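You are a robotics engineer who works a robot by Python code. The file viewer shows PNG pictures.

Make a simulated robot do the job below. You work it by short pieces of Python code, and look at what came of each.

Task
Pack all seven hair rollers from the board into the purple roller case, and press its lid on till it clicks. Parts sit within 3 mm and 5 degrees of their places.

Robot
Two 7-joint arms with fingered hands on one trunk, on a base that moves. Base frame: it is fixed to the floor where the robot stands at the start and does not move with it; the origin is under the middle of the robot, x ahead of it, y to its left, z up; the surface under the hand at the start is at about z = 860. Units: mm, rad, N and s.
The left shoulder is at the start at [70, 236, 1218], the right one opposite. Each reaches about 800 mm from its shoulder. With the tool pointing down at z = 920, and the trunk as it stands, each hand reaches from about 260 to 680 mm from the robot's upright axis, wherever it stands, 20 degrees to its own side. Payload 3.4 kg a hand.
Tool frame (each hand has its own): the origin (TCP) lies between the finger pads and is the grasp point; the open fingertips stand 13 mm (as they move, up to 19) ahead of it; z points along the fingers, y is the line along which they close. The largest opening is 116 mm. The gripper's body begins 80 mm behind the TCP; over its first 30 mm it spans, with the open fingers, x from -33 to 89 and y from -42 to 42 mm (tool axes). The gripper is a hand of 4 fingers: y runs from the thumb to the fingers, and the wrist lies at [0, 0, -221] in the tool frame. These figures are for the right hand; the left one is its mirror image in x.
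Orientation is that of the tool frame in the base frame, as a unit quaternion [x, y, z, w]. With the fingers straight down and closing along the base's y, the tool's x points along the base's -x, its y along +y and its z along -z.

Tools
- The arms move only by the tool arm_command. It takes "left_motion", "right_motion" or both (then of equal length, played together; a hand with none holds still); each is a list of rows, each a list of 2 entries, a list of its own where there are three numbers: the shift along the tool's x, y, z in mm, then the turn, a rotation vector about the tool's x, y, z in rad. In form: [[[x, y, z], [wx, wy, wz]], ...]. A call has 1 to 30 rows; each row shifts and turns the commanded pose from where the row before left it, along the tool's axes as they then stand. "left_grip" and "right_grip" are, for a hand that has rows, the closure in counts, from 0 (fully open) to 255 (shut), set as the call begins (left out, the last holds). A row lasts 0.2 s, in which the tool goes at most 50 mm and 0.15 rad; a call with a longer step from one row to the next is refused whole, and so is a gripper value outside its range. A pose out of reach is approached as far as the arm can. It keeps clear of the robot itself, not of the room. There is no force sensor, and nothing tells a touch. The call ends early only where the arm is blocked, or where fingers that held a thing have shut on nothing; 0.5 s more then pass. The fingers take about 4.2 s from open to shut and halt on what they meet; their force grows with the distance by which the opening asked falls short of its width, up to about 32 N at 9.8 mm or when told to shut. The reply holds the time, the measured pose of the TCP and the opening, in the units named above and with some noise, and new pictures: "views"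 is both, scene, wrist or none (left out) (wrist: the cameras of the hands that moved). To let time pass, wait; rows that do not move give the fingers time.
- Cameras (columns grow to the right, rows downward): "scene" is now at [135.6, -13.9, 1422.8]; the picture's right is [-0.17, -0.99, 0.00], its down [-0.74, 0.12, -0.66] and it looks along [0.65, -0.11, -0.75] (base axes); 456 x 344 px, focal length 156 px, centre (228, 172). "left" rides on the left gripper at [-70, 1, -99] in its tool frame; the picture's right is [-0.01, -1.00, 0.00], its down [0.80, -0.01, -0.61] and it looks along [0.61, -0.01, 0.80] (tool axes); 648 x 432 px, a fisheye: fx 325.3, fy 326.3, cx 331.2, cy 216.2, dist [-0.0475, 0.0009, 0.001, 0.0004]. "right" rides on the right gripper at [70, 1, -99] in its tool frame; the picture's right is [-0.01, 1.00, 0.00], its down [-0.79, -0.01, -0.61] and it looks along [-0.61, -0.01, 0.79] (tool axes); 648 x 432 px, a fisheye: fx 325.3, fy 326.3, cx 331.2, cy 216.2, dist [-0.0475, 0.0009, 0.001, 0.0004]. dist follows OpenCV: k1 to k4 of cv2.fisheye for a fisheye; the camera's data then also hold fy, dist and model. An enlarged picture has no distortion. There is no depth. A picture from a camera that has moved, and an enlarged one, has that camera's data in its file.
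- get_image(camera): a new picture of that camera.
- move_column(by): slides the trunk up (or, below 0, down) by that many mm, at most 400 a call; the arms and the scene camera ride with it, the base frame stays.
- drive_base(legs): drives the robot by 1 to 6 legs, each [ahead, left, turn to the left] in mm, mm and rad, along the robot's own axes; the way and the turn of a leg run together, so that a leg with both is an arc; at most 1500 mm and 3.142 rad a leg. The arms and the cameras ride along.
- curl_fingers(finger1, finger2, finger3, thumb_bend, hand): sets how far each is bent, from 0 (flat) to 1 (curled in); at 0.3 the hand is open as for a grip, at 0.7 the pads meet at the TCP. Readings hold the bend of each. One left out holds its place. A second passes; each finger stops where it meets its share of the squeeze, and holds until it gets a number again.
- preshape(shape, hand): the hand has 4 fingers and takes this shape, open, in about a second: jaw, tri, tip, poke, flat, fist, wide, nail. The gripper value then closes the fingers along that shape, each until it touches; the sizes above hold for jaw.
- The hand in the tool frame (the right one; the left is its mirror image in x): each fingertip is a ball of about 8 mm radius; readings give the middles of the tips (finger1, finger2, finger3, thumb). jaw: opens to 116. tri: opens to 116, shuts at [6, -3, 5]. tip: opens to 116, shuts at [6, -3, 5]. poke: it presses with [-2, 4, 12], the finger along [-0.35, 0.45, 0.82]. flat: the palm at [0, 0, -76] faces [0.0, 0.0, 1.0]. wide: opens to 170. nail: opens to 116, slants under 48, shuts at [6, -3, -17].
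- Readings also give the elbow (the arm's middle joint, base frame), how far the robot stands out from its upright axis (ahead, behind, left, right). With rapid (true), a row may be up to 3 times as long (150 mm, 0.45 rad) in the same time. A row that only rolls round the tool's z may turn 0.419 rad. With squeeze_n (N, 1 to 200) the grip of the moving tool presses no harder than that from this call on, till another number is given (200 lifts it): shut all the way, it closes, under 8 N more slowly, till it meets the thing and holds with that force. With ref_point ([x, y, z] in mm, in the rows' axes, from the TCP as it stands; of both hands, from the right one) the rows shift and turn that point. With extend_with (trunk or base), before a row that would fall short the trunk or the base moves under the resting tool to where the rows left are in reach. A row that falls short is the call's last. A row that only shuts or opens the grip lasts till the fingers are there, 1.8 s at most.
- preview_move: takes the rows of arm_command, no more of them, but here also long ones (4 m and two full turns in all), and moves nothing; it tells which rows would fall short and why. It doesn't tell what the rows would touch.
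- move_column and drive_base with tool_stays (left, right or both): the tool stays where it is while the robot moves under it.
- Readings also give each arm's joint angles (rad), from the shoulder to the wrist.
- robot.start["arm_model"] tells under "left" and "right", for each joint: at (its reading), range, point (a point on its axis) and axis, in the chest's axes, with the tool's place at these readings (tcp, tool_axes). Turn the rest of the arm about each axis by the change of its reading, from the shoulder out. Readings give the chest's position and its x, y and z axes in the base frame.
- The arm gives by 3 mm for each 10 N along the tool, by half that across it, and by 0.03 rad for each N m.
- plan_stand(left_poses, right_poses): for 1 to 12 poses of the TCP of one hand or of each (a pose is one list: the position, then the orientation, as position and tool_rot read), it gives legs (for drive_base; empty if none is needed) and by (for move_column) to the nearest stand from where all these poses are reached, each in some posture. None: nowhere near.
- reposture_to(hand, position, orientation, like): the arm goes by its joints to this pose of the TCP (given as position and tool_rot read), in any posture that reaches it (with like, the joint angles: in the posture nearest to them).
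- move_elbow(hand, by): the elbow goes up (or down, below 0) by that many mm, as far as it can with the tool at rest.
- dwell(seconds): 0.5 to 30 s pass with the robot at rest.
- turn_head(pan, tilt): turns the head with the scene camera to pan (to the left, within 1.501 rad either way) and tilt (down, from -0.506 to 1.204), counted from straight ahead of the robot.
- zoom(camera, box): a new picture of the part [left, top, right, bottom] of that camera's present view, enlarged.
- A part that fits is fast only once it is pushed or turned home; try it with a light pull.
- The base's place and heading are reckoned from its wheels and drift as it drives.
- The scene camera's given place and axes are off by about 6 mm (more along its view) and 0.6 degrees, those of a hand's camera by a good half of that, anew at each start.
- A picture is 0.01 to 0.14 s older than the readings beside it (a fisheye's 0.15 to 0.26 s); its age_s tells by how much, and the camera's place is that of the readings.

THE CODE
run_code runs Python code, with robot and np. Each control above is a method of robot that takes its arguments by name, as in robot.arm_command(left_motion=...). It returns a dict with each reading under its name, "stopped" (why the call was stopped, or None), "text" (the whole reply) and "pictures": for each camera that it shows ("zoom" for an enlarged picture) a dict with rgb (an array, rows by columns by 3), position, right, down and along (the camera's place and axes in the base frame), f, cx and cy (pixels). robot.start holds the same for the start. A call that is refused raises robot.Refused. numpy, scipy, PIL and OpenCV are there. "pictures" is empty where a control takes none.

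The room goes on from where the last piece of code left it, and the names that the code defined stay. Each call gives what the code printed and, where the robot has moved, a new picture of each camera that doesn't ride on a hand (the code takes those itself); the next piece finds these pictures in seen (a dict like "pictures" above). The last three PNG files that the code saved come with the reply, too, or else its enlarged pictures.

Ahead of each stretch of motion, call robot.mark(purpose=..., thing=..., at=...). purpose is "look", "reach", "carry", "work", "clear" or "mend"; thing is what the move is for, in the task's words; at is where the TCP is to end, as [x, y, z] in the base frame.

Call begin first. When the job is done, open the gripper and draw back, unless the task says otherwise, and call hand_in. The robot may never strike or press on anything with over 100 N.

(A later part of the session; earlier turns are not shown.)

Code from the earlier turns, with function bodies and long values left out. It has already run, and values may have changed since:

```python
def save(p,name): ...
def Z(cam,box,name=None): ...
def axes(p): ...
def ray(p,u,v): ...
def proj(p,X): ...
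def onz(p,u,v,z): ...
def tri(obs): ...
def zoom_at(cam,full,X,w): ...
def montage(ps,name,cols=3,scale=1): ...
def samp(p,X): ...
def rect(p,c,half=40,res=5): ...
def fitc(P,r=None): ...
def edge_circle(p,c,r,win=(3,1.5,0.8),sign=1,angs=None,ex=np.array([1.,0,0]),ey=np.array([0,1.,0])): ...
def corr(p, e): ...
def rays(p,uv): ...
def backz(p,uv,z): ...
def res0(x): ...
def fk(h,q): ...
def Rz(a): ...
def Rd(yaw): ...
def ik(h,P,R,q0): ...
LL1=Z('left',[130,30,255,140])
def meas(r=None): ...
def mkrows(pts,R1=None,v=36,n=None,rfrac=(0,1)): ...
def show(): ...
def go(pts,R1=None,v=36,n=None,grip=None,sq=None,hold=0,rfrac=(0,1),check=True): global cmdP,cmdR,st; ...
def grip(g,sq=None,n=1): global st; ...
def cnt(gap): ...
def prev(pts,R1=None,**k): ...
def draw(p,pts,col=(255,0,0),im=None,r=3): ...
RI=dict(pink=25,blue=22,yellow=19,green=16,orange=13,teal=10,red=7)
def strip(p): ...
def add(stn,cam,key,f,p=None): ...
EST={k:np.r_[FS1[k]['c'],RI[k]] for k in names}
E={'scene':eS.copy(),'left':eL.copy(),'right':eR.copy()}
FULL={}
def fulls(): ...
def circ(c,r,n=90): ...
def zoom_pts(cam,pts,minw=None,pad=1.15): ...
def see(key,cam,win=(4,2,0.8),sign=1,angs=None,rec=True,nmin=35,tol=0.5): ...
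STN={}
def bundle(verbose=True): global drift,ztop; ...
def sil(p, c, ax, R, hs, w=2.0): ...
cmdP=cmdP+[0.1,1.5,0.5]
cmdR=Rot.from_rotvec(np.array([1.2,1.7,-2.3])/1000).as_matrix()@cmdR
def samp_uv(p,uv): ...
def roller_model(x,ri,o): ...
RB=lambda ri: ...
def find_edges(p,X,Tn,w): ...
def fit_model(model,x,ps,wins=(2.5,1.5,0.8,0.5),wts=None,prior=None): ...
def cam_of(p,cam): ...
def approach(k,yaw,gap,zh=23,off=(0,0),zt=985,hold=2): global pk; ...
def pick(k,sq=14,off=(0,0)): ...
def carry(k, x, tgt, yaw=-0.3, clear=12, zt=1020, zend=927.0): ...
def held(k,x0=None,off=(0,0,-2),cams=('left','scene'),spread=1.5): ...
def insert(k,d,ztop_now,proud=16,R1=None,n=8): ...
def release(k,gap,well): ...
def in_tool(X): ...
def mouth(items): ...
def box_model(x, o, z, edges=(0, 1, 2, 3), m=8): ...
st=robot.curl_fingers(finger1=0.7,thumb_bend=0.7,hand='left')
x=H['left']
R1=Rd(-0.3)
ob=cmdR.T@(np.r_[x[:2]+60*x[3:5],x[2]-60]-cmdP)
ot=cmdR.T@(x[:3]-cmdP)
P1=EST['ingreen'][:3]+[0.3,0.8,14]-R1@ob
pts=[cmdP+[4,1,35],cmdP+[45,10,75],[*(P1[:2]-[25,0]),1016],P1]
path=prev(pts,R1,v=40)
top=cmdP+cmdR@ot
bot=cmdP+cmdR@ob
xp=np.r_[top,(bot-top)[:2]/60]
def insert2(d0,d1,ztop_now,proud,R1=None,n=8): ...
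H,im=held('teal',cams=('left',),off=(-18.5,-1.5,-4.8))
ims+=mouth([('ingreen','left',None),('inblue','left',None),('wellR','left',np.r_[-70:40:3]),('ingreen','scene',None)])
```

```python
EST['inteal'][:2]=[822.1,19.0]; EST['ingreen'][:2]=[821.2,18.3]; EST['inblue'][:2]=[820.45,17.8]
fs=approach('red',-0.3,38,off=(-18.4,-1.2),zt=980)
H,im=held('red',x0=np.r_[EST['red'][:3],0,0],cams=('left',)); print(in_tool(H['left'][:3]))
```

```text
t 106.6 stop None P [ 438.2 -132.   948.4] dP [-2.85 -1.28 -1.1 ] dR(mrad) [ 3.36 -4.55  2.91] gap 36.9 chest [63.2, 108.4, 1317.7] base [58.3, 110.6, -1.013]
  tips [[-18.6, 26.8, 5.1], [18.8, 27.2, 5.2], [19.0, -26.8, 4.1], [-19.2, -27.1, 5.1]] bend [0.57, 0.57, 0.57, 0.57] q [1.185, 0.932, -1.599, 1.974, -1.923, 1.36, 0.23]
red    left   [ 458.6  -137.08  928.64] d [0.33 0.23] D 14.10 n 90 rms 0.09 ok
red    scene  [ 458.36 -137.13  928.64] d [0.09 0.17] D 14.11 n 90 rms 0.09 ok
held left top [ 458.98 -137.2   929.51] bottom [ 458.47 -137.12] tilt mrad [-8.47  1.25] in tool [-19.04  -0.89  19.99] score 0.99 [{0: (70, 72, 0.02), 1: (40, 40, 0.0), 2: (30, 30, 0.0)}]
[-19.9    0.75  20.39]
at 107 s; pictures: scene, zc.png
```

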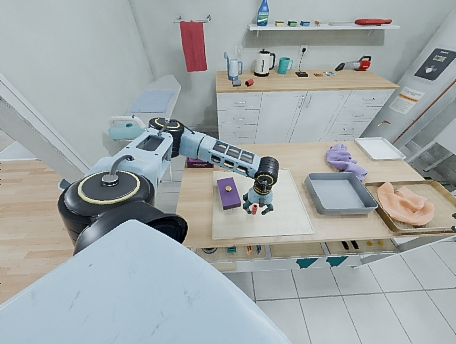

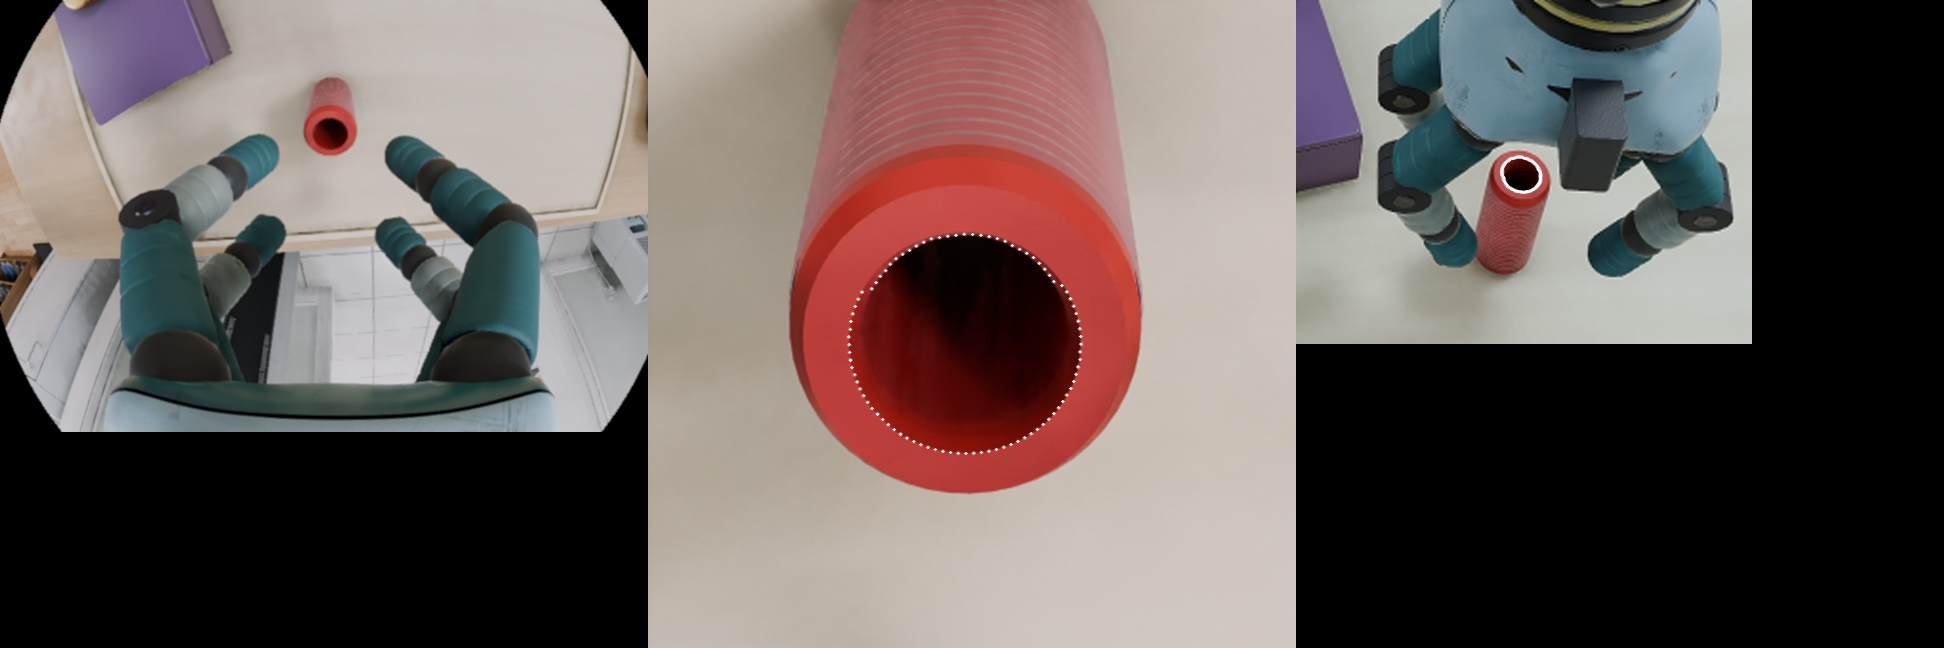

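```python
it=in_tool(H['left'][:3]); pk=cmdP+cmdR@(it-np.array([-19.1,0.4,-2.6]))
go([pk],n=3); grip(cnt(14),sq=30)
fulls(); H,im=held('red',x0=H['left'],cams=('left',)); print(in_tool(H['left'][:3]))
montage([FULL['left']]+im,'l.png',2)
x=H['left']
assert H['left_score']>.8 and np.hypot(*x[3:])<.06 and 13<st['left_finger_gap']<22
xp=carry('red',x,EST['inorange'][:3]+[0.3,0.4,0],clear=14,zend=945.,zt=1010)
ims=mouth([('inorange','left',np.r_[-85:50:3]),('wellL','left',np.r_[-85:50:3]),('inteal','left',None),('inorange','scene',np.r_[110:270:3])])
H,im=held('red',x0=xp); montage(ims+im,'zc.png',3); print(in_tool(H['left'][:3]))
```

```text
t 107.7 stop None P [ 440.4 -131.4  926.5] dP [-1.51 -0.78 -0.01] dR(mrad) [ 3.36 -4.55  2.91] gap 36.9 chest [63.2, 108.3, 1317.7] base [58.3, 110.6, -1.013]
  tips [[-18.6, 26.8, 5.1], [18.8, 27.2, 5.2], [19.0, -26.8, 4.1], [-19.2, -27.1, 5.1]] bend [0.57, 0.57, 0.57, 0.57] q [1.147, 0.913, -1.62, 1.929, -1.962, 1.314, 0.222]
t 109.2 stop None P [ 440.3 -131.4  926.6] dP [-1.61 -0.78  0.09] dR(mrad) [ 3.36 -4.55  2.91] gap 19.5 chest [63.1, 108.4, 1317.7] base [58.3, 110.6, -1.013]
  tips [[-19.3, 14.7, 2.6], [20.2, 4.9, 0.4], [19.5, -5.7, -0.7], [-19.4, -16.1, 3.7]] bend [0.65, 0.73, 0.72, 0.63] q [1.147, 0.913, -1.62, 1.93, -1.962, 1.314, 0.222]
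held left top [ 458.11 -137.39  930.29] bottom [ 457.32 -138.31] tilt mrad [-13.11 -15.24] in tool [-17.47  -1.68  -3.78] score 0.99 [{0: (71, 72, 0.0), 1: (39, 40, 0.0), 2: (30, 30, 0.0)}]
[-18.81  -0.    -4.4 ]
t 114.0 stop None P [ 817.1   92.7 1001.5] dP [-2.49 -1.08  0.58] dR(mrad) [ 3.66 -2.58  2.91] gap 18.1 chest [64.7, 109.8, 1317.3] base [58.3, 110.6, -1.013]
  tips [[-18.9, 14.5, 4.1], [19.2, 5.8, 1.0], [18.9, -5.5, 1.9], [-19.1, -17.0, 2.7]] bend [0.65, 0.72, 0.72, 0.63] q [1.293, 1.377, -1.552, 1.028, -1.489, 1.323, -1.213]
inorangeleft   [833.38  85.53 930.7 ] d [-1.32 -0.17] D 26.81 n 45 rms 0.12 ok
    fixed r [833.77  85.25]
wellL  left   [835.81  87.81 908.7 ] d [-0.65 -0.17] D 64.39 n 45 rms 0.02 ok
    fixed r [835.72  87.83]
inteal left   [821.23  18.93 930.7 ] d [-0.87 -0.07] D 20.10 n 88 rms 0.09 ok
    fixed r [821.22  18.91]
inorangescene  [835.17  85.62 930.7 ] d [ 0.47 -0.08] D 26.17 n 54 rms 0.10 ok
    fixed r [835.06  85.62]
held left top [ 836.04   86.13 1004.1 ] bottom [835.55  86.03] tilt mrad [-8.07 -1.51] in tool [-17.98  -2.45  -3.18] score 0.99 [{0: (70, 72, 0.0), 1: (40, 40, 0.0), 2: (30, 30, 0.0)}]
held scene top [ 835.24   86.18 1004.11] bottom [835.01  85.96] tilt mrad [-3.85 -3.63] in tool [-17.19  -2.64  -3.19] score 0.71 [{0: (70, 72, 0.06), 1: (13, 40, 0.06), 2: (18, 30, 0.06)}]
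[-18.85  -0.62  -3.62]
at 114 s; pictures: scene, l.png, zc.png
```

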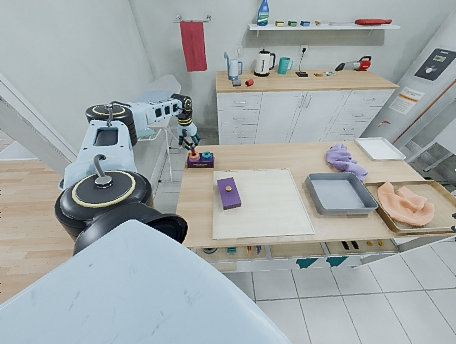

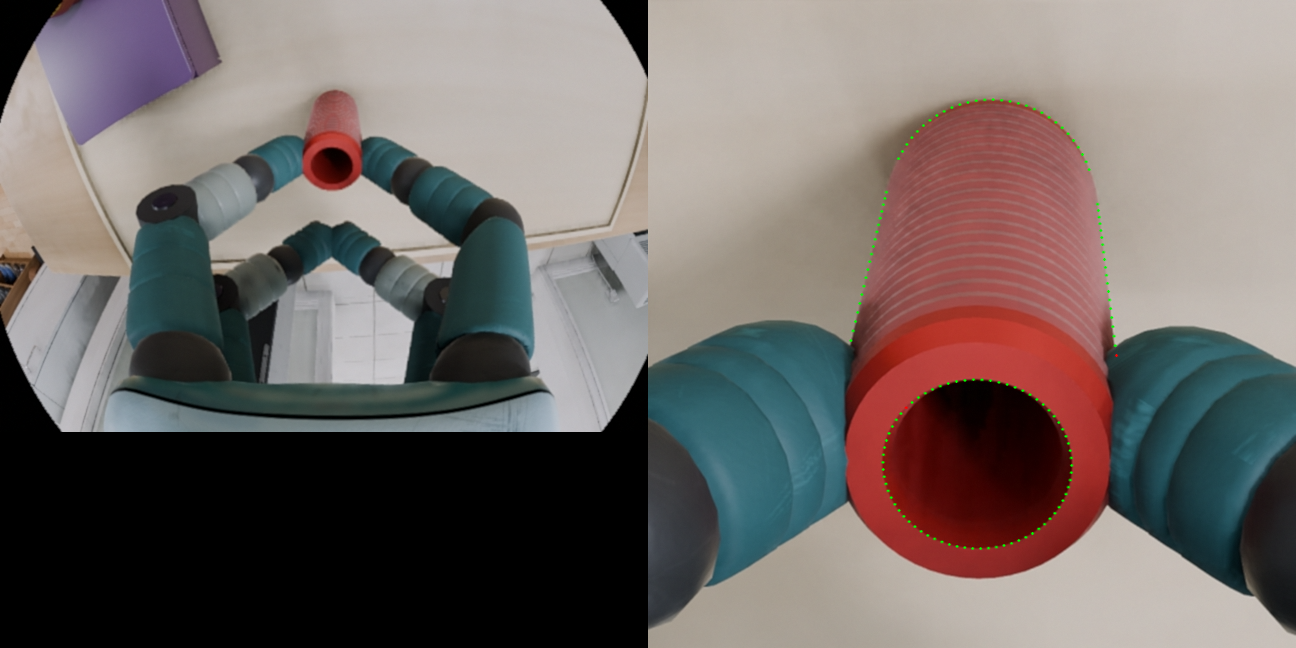

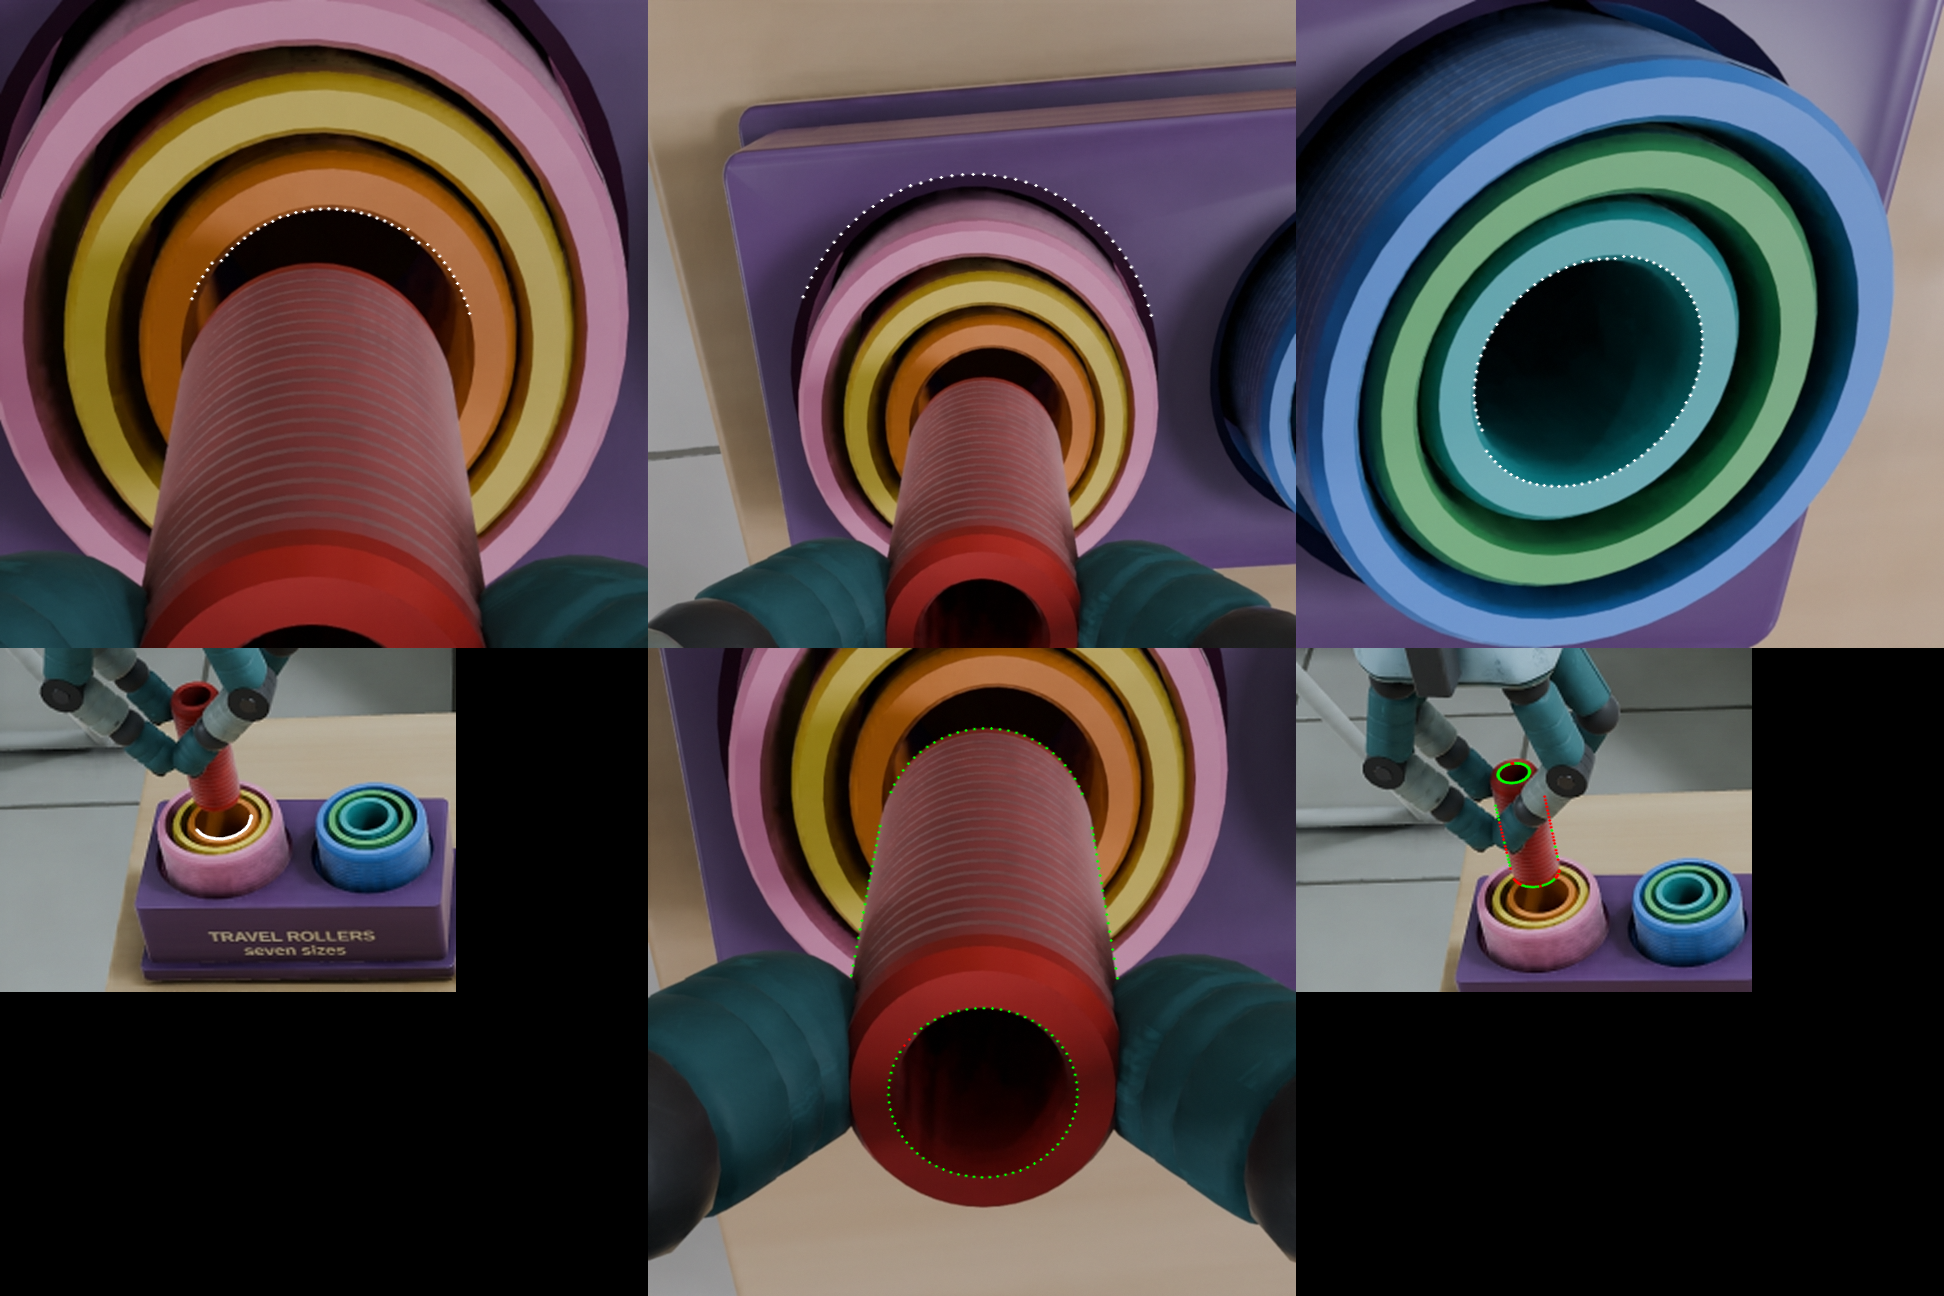

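```python
insert2((-1.0,-0.3),(0.8,2.7),1005.0,17.5)
H,im=held('red',cams=('left',),off=(-18,-2,-3.6)); print(in_tool(H['left'][:3]))
ims=mouth([('wellL','left',np.r_[-70:40:3]),('inteal','left',None)])
montage(ims+im,'zc.png',3)
```

```text
t 116.1 stop None P [818.1  94.  944. ] dP [-2.29 -2.48 -0.12] dR(mrad) [ 3.66 -2.58  2.91] gap 18.1 chest [64.7, 109.7, 1317.3] base [58.3, 110.6, -1.013]
  tips [[-18.9, 14.5, 4.1], [19.2, 5.8, 1.0], [18.9, -5.5, 1.9], [-19.1, -17.0, 2.7]] bend [0.65, 0.72, 0.72, 0.63] q [1.161, 1.285, -1.574, 0.895, -1.408, 1.189, -1.274]
held left top [838.45  88.25 947.43] bottom [838.81  89.89] tilt mrad [ 6.02 27.25] in tool [-19.69  -2.52  -3.31] score 0.75 [{0: (72, 72, -0.0), 1: (19, 40, -0.0), 2: (16, 30, 0.02)}]
[-18.93  -0.66  -3.82]
wellL  left   [838.04  88.16 908.7 ] d [1.59 0.19] D 63.90 n 37 rms 0.02 ok
    fixed r [837.7   88.26]
inteal left   [823.9   19.98 930.7 ] d [1.8  0.98] D 19.91 n 89 rms 0.07 ok
    fixed r [823.9   19.99]
at 116 s; pictures: scene, zc.png
```

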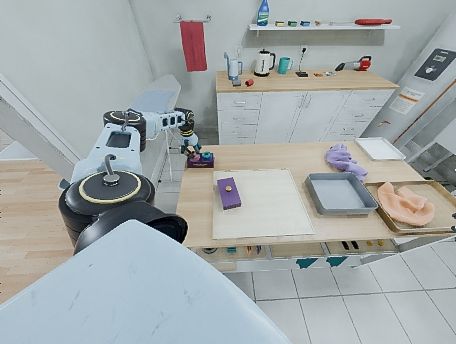

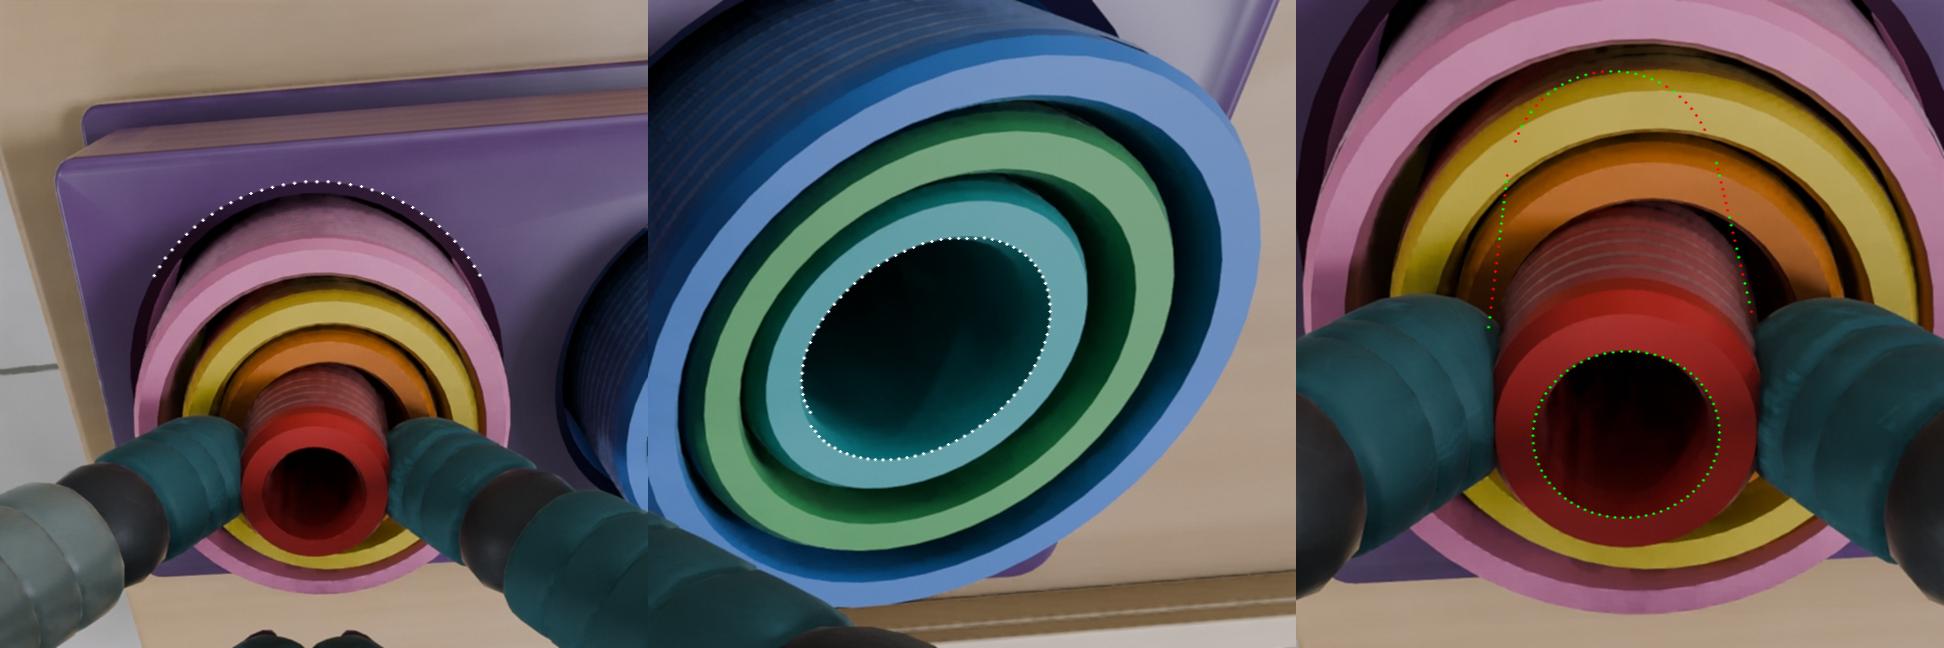

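```python
ims=release('red',34,'wellL')
EST['inorange'][:2]+= [0.8,0.8]
ims+=mouth([('inorange','left',None),('inyellow','left',None),('inpink','left',None),('wellL','left',np.r_[-70:40:3]),('inorange','scene',None),('inyellow','scene',None),('inteal','scene',None)])
lc=np.array([575.5,-49,903.])
pls=corr(zoom_pts('scene',np.r_[circ(lc+[40,0,0],55),circ(lc-[40,0,35],55)],pad=1.05),E['scene'])
def lid_top(x,o): return box_model(x[:5],o,x[5])
pl1=corr(LL1,E['left']+STN[(6.8,'left')])
print([onz(pl1,(u-972)/1.5,v/1.5,903) for u,v in [(1196,203),(1860,604),(1746,874),(1140,556)]])
montage(ims[:2]+[pls],'zc.png',3)
```

```text
t 117.3 stop None P [818.   94.2 943.9] dP [-2.39 -2.28 -0.22] dR(mrad) [ 3.66 -2.58  2.91] gap 33.6 chest [64.7, 109.8, 1317.3] base [58.3, 110.6, -1.013]
  tips [[-18.9, 24.0, 3.4], [19.3, 23.5, 4.4], [19.0, -24.5, 3.7], [-19.0, -24.6, 4.9]] bend [0.59, 0.59, 0.59, 0.58] q [1.161, 1.286, -1.574, 0.897, -1.408, 1.187, -1.272]
inred  left   [836.59  88.79 930.7 ] d [0.14 0.82] D 17.17 n 38 rms 0.14 BAD
inred  scene  [836.11  85.   930.7 ] d [-0.34 -2.97] D 14.14 n 89 rms 0.11 ok
inorangeleft   [837.42  86.7  930.7 ] d [1.92 0.2 ] D 25.83 n 77 rms 0.11 ok
    fixed r [837.43  86.69]
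inyellowleft   [836.79  86.54 930.7 ] d [1.79 0.04] D 37.56 n 75 rms 0.10 ok
    fixed r [837.    86.55]
inpink left   [837.65  87.49 930.75] d [ 1.54 -0.33] D 49.23 n 75 rms 0.13 ok
    fixed r [837.47  87.59]
wellL  left   [838.17  88.29 908.7 ] d [1.72 0.32] D 63.98 n 37 rms 0.02 ok
    fixed r [837.87  88.37]
inorangescene  [836.02  86.39 930.7 ] d [ 0.52 -0.11] D 26.12 n 81 rms 0.15 ok
    fixed r [836.04  86.42]
inyellowscene  [835.43  86.36 930.7 ] d [ 0.43 -0.14] D 37.82 n 61 rms 0.12 ok
    fixed r [835.38  86.28]
inteal scene  [822.14  19.02 930.7 ] d [0.04 0.02] D 20.06 n 89 rms 0.11 ok
    fixed r [822.14  19.01]
[array([652.33, -89.65, 903.  ]), array([501.29, -91.04, 903.  ]), array([500.78,  -9.26, 903.  ]), array([652.22,  -6.91, 903.  ])]
at 117 s; pictures: scene, zc.png
```

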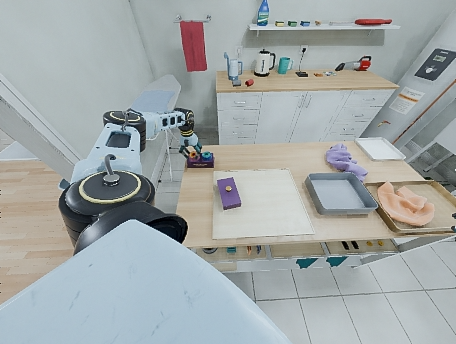

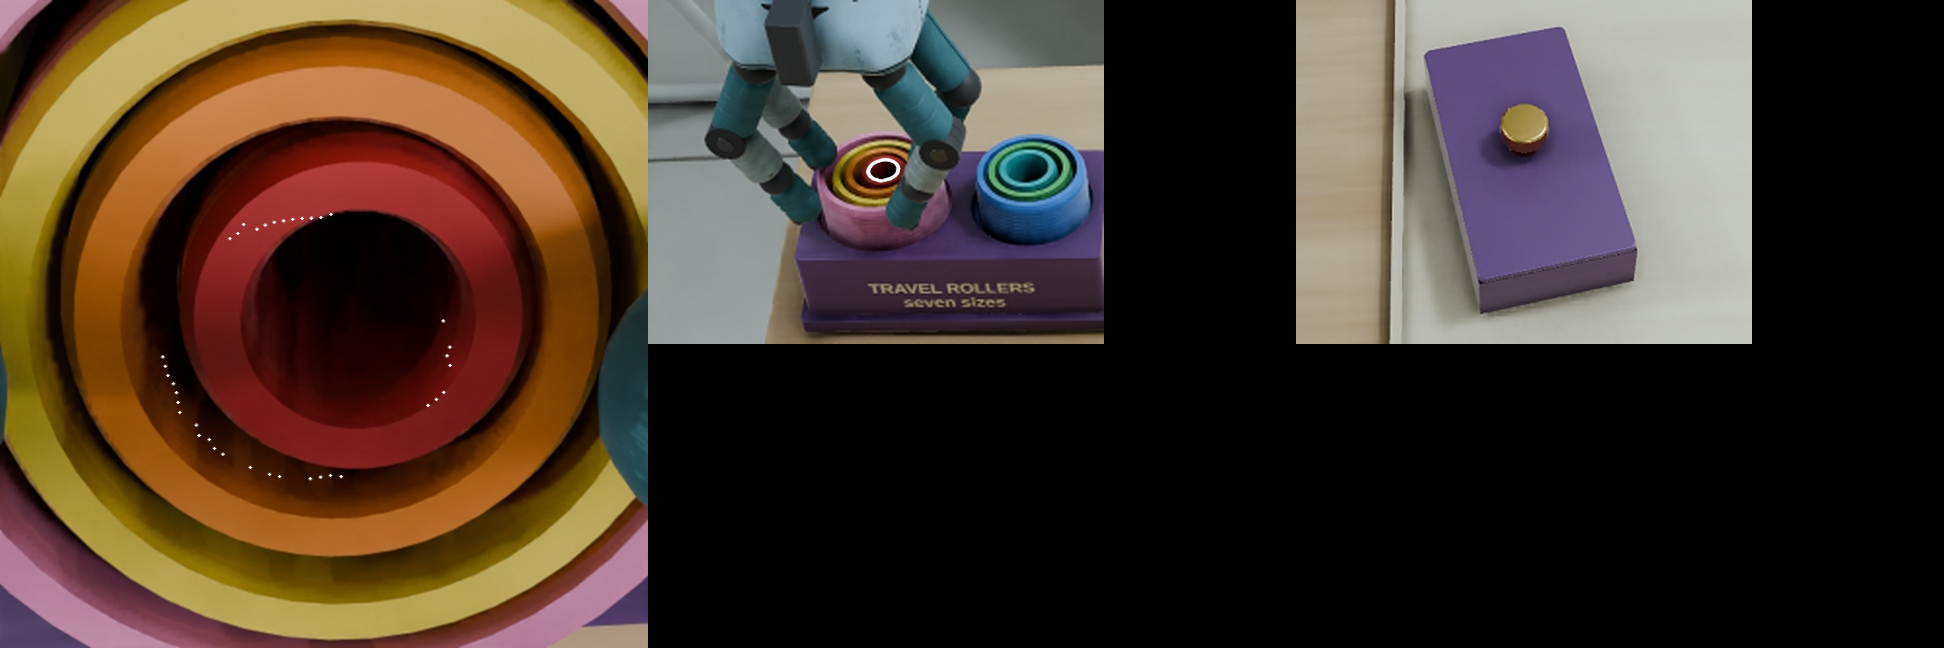

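```python
EST['inred'][:2]=[835.8,85.0]; EST['inorange'][:2]=[835.9,86.4]; EST['inyellow'][:2]=[835.3,86.3]; EST['inpink'][:2]=[835.85,87.4]; EST['inpink'][3]=25.0
print('orange in tool',in_tool([837.05,86.8,929.8]))
tt=cmdP+cmdR@np.array([0,10.0,0])
robot.mark(purpose='work',thing='hair rollers in the large well',at=(tt+cmdR@np.array([0,4.5,3.5])).tolist())
go([tt+[0,0,1]],n=3,grip=cnt(46))
go([tt-[0,0,3.3]],n=2,hold=1)
fulls()
pts=np.r_[circ(EST['inpink'],38),circ(EST['wellL'],38)]
pl=zoom_pts('left',pts,pad=1); ps=zoom_pts('scene',pts,minw=24); montage([pl,ps],'zc.png',2,1.5)
```

```text
orange in tool [-18.11  -2.67  13.69]
t 118.3 stop None P [822.1 103.1 946.5] dP [-1.24 -2.94  1.38] dR(mrad) [ 3.66 -2.58  2.91] gap 46.1 chest [64.7, 109.9, 1317.3] base [58.3, 110.6, -1.013]
  tips [[-18.8, 30.9, 4.2], [19.6, 30.8, 3.2], [19.3, -30.6, 5.5], [-19.4, -30.9, 4.7]] bend [0.54, 0.54, 0.54, 0.54] q [1.154, 1.299, -1.573, 0.89, -1.4, 1.187, -1.297]
t 119.1 stop None P [819.9 105.3 944.5] dP [-3.44 -0.74  3.68] dR(mrad) [-0.6  -3.96  4.89] gap 46.0 chest [62.1, 108.9, 1317.6] base [58.3, 110.6, -1.013]
  tips [[-18.8, 30.9, 4.2], [19.6, 30.8, 3.2], [19.3, -30.6, 5.5], [-19.4, -30.9, 4.7]] bend [0.54, 0.54, 0.54, 0.54] q [1.147, 1.295, -1.571, 0.878, -1.391, 1.178, -1.304]
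at 119 s; pictures: scene, zc.png
```

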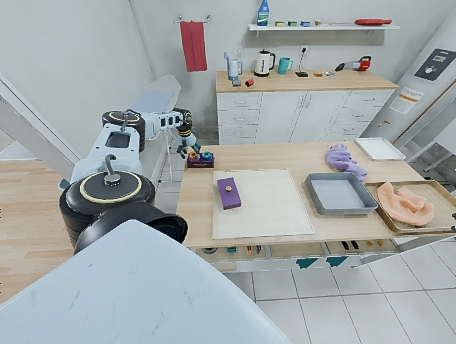

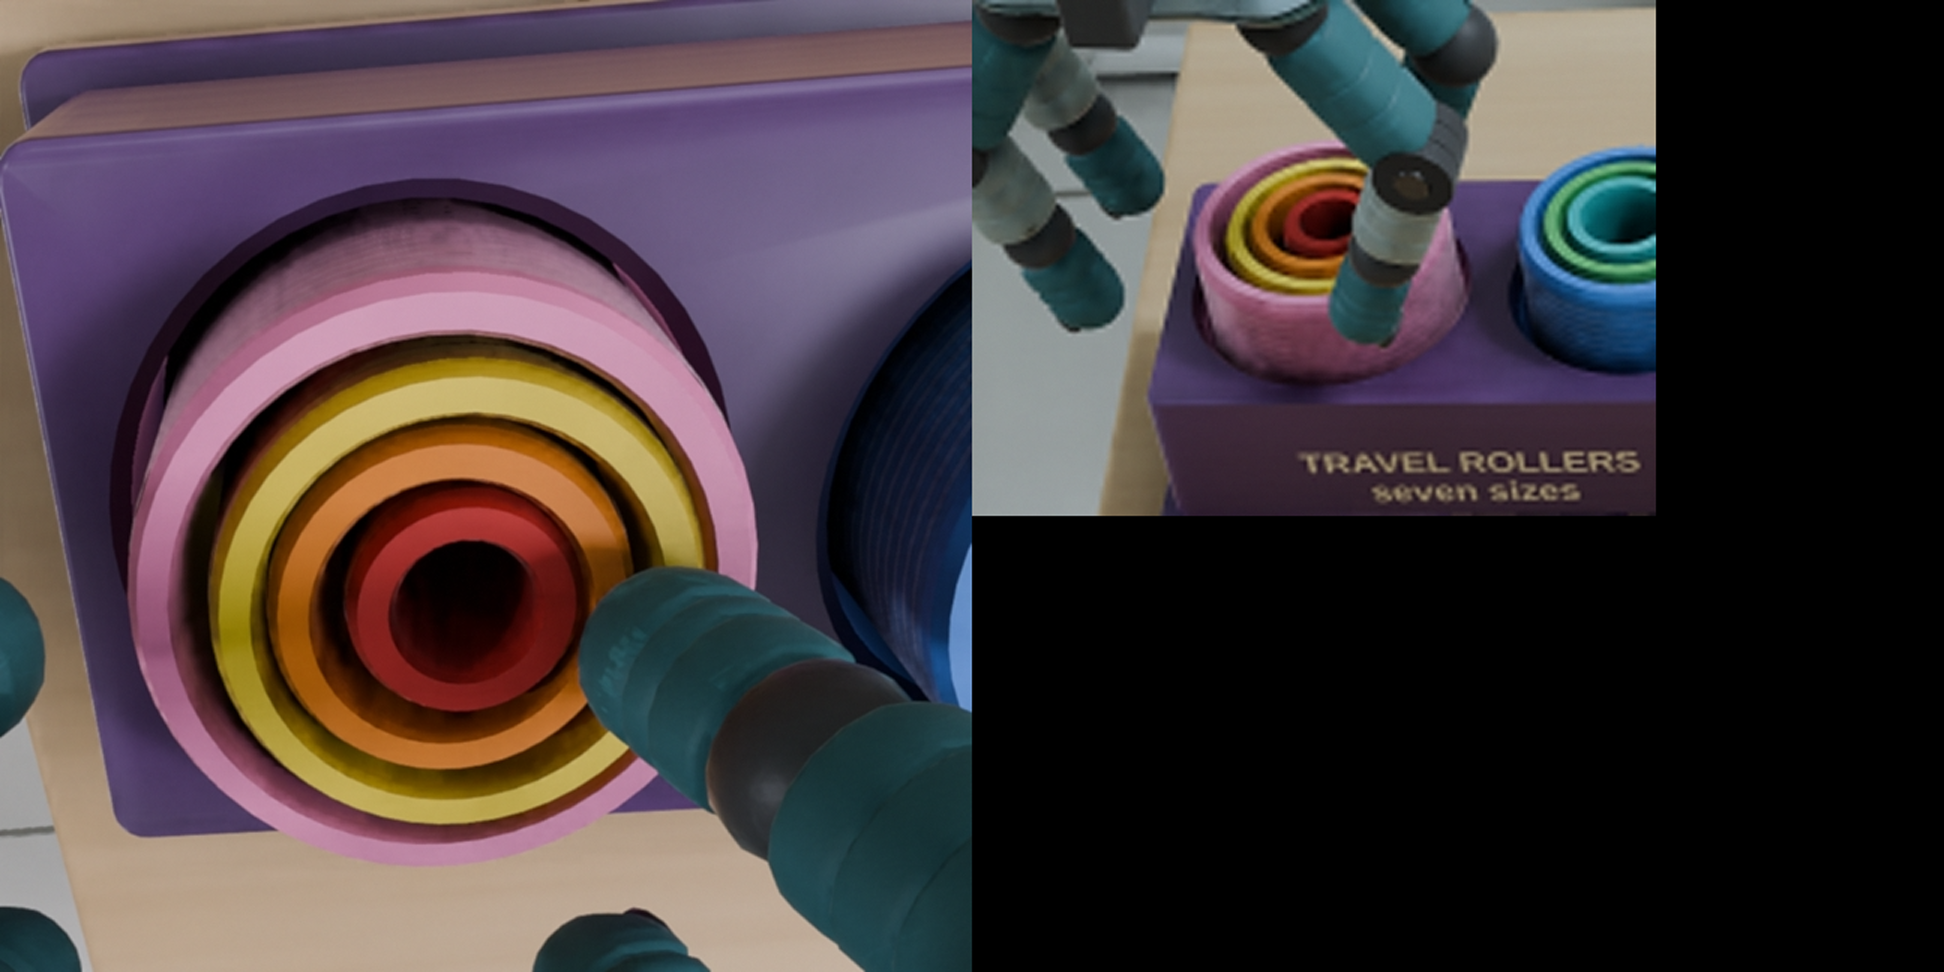

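```python
def nest_model(x,o,keys,well):
    X=[];N=[];G=[]
    for i,k in enumerate(keys):
        for a_ in np.radians(np.arange(0,360,5)):
            X.append([x[3+2*i]+RI[k]*np.cos(a_),x[4+2*i]+RI[k]*np.sin(a_),930.7+x[2]]); N.append([-np.sin(a_),np.cos(a_),0]); G.append(i+1)
    a0=np.arctan2(o[1]-x[1],o[0]-x[0])
    for a_ in a0+np.radians(np.arange(-65,66,3)):
        r_=EST[well][3]; X.append([x[0]+r_*np.cos(a_),x[1]+r_*np.sin(a_),908.7+x[2]]); N.append([-np.sin(a_),np.cos(a_),0]); G.append(0)
    return np.array(X),np.array(N),np.array(G)
def nest(well,keys,guess=None):
    p=corr(zoom_pts('left',np.r_[circ(EST[well][:3]+[0,0,22],35),circ(EST[well],37)],pad=1),E['left']); best=None
    rel=guess if guess is not None else [EST['in'+k][:2]-EST[well][:2] for k in keys]
    for dx in (-1.5,0,1.5):
        for dy in (-1.5,0,1.5):
            w0=EST[well][:2]+[dx,dy]; x0=np.r_[w0,0,np.concatenate([w0+r_ for r_ in rel])]
            xx,im,rep=fit_model(lambda x,o:nest_model(x,o,keys,well),x0,[p],wins=(1.5,1,.6,.4))
            sc=sum(v[0] for v in rep[0].values())
            if best is None or sc>best[0]: best=(sc,xx,im,rep)
    sc,xx,im,rep=best
    print(well,xx[:3],'in tool',in_tool([xx[0],xx[1],930.7+xx[2]]),rep)
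    for i,k in enumerate(keys): d=xx[3+2*i:5+2*i]-xx[:2]; print('  ',k,d,round(np.linalg.norm(d),2))
    return xx,im
KL=['pink','yellow','orange','red']; KR=['blue','green','teal']
xx,im=nest('wellL',KL); montage(im,'zc.png',1,1.5)
```

```text
wellL [836.09  89.72  -1.16] in tool [-18.32 -10.92  13.34] [{0: (44, 44, -0.0), 1: (63, 72, 0.05), 2: (62, 72, -0.02), 3: (67, 72, -0.03), 4: (72, 72, -0.05)}]
   pink [-0.47 -0.67] 0.81
   yellow [-1.41 -1.98] 2.43
   orange [-0.79 -1.56] 1.75
   red [-0.69 -3.12] 3.2
at 119 s; pictures: zc.png
```

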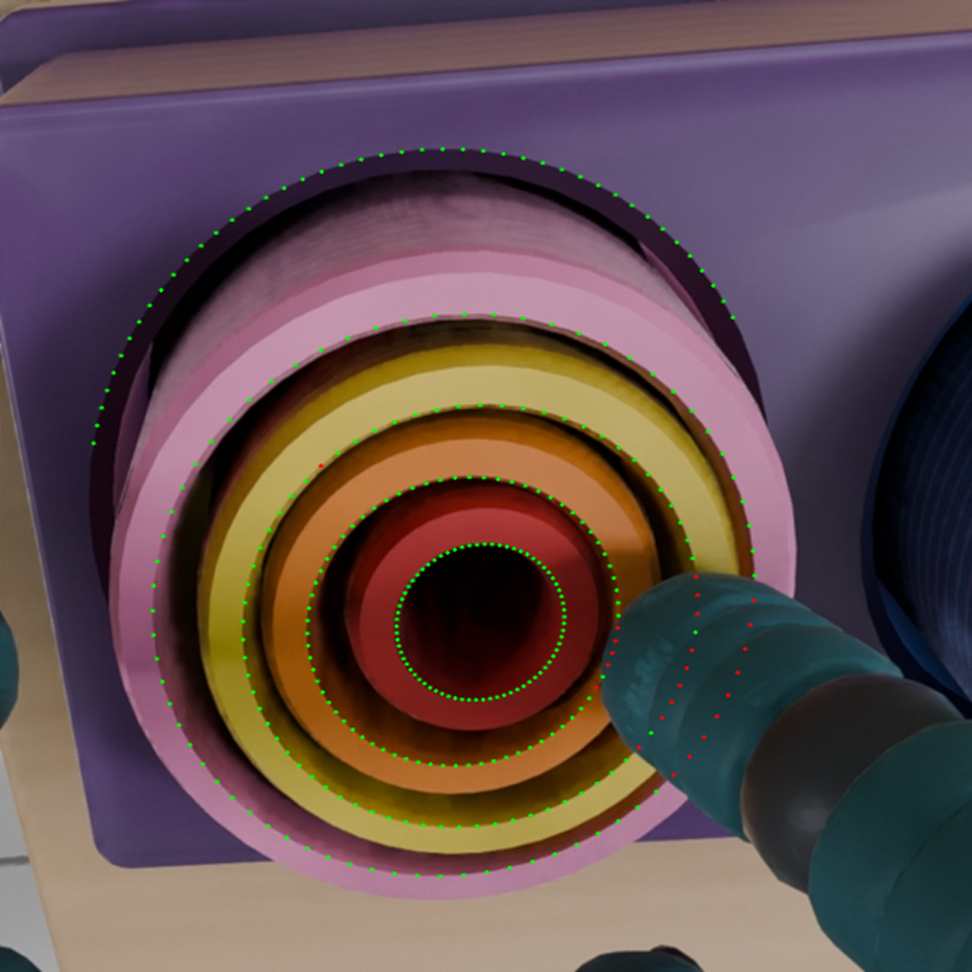

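```python
dv=cmdR@np.array([0,1.,0])
go([cmdP+[0,0,1.6]+dv*0.5,cmdP+[0,0,1.7]+dv*4.3],n=3,hold=1)
fulls()
p=zoom_pts('left',np.r_[circ(EST['wellL'][:3]+[0,0,22],35),circ(EST['wellL'],37)],pad=1); montage([p],'zc.png',1,1.5)
```

```text
t 120.3 stop None P [822.7 108.3 943.8] dP [-1.91 -1.84  1.28] dR(mrad) [ 3.96 -0.6   6.87] gap 46.2 chest [64.5, 108.9, 1317.7] base [58.3, 110.6, -1.013]
  tips [[-18.8, 30.9, 4.2], [19.6, 30.8, 3.2], [19.3, -30.6, 5.5], [-19.4, -30.9, 4.7]] bend [0.54, 0.54, 0.54, 0.54] q [1.145, 1.297, -1.569, 0.871, -1.391, 1.183, -1.314]
at 120 s; pictures: scene, zc.png
```

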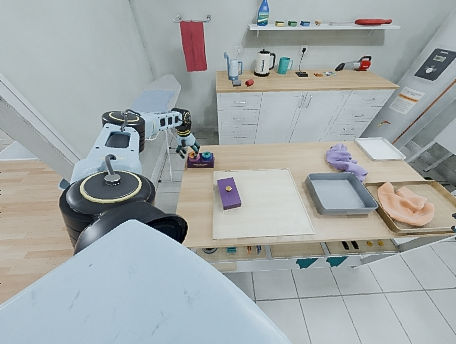

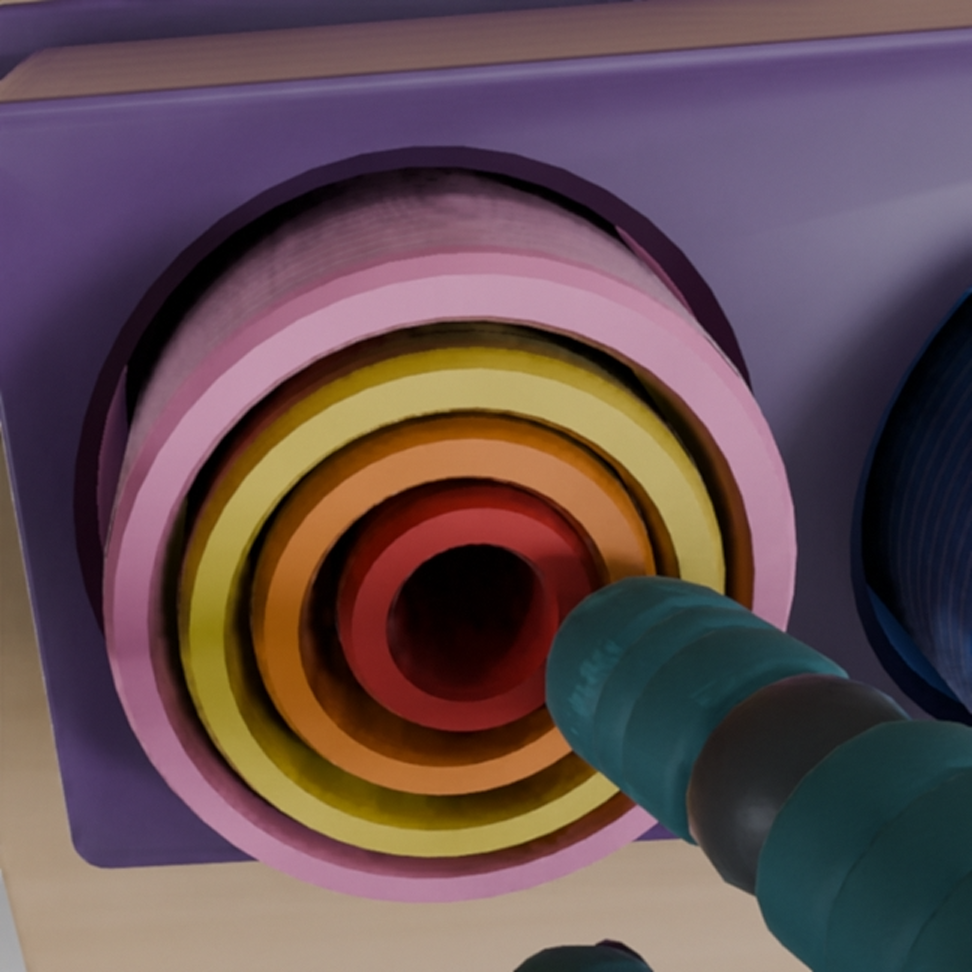

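```python
xx,im=nest('wellL',KL,guess=[np.array(v) for v in [(-.5,-.7),(-.8,0),(-.5,-.5),(-.4,-2)]]); montage(im,'zc.png',1,1.2)
mouth([('inteal','scene',None),('inblue','scene',None),('inpink','scene',None)]);
```

```text
wellL [836.52  89.55  -0.85] in tool [-17.91 -14.99  12.81] [{0: (44, 44, -0.0), 1: (65, 72, 0.02), 2: (61, 72, -0.0), 3: (63, 72, -0.03), 4: (69, 72, -0.05)}]
   pink [-0.69 -0.95] 1.17
   yellow [-1.4 -1.1] 1.78
   orange [-0.77 -1.54] 1.72
   red [-0.7  -2.93] 3.02
inteal scene  [822.07  19.   930.7 ] d [-0.03  0.  ] D 20.07 n 90 rms 0.11 ok
    fixed r [822.07  19.  ]
inblue scene  [820.72  17.57 930.7 ] d [ 0.27 -0.23] D 44.02 n 89 rms 0.12 ok
    fixed r [820.72  17.58]
inpink scene  [835.82  86.96 930.75] d [-0.03 -0.44] D 50.02 n 63 rms 0.15 ok
    fixed r [835.82  86.98]
at 120 s; pictures: zc.png
```

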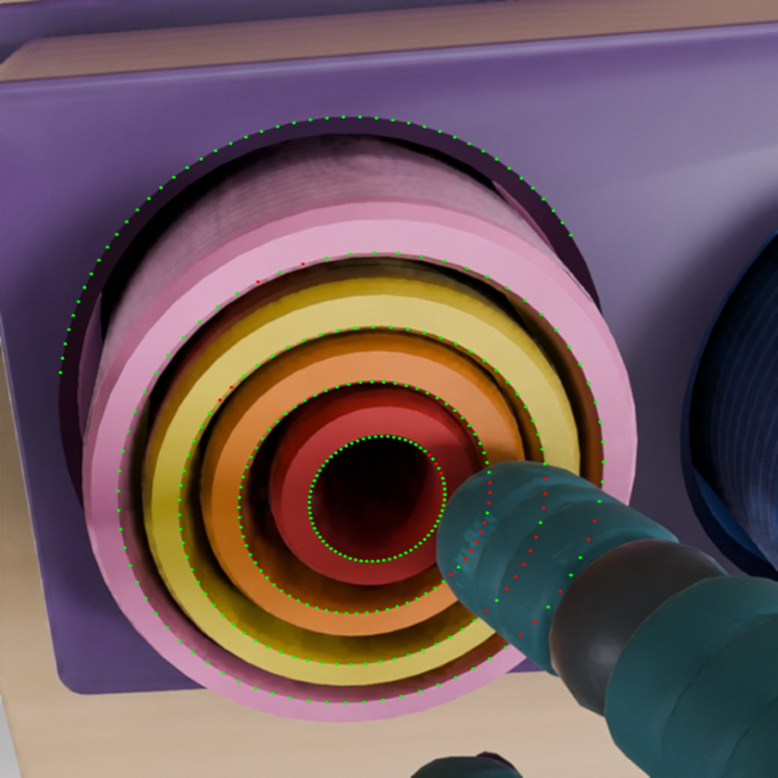

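```python
go([cmdP+dv*3.0+[0.3,0,0]],n=2,hold=2)
fulls()
p=corr(zoom_pts('left',np.r_[circ(EST['wellL'][:3]+[0,0,22],35),circ(EST['wellL'],37)],pad=1),E['left'])
xx,im=nest('wellL',KL,guess=[np.array(v) for v in [(-.5,-.7),(-.6,0.5),(0,0.5),(-.2,-1)]]); montage(im,'zc.png',1,1.2)
```

```text
t 121.1 stop None P [824.  111.2 943.1] dP [-1.8  -1.81  0.58] dR(mrad) [ 3.66 -2.58  6.87] gap 46.2 chest [64.4, 108.9, 1317.7] base [58.3, 110.6, -1.013]
  tips [[-18.8, 30.9, 4.2], [19.6, 30.8, 3.2], [19.3, -30.6, 5.5], [-19.4, -30.9, 4.7]] bend [0.54, 0.54, 0.54, 0.54] q [1.141, 1.297, -1.569, 0.862, -1.386, 1.183, -1.325]
wellL [836.98  89.02  -1.04] in tool [-17.8  -17.75  12.61] [{0: (44, 44, -0.0), 1: (59, 72, 0.02), 2: (59, 72, -0.0), 3: (67, 72, -0.03), 4: (60, 72, -0.01)}]
   pink [-0.74 -0.95] 1.2
   yellow [-1.4  -1.05] 1.75
   orange [-0.28  0.1 ] 0.3
   red [-0.37 -1.68] 1.72
at 121 s; pictures: scene, zc.png
```

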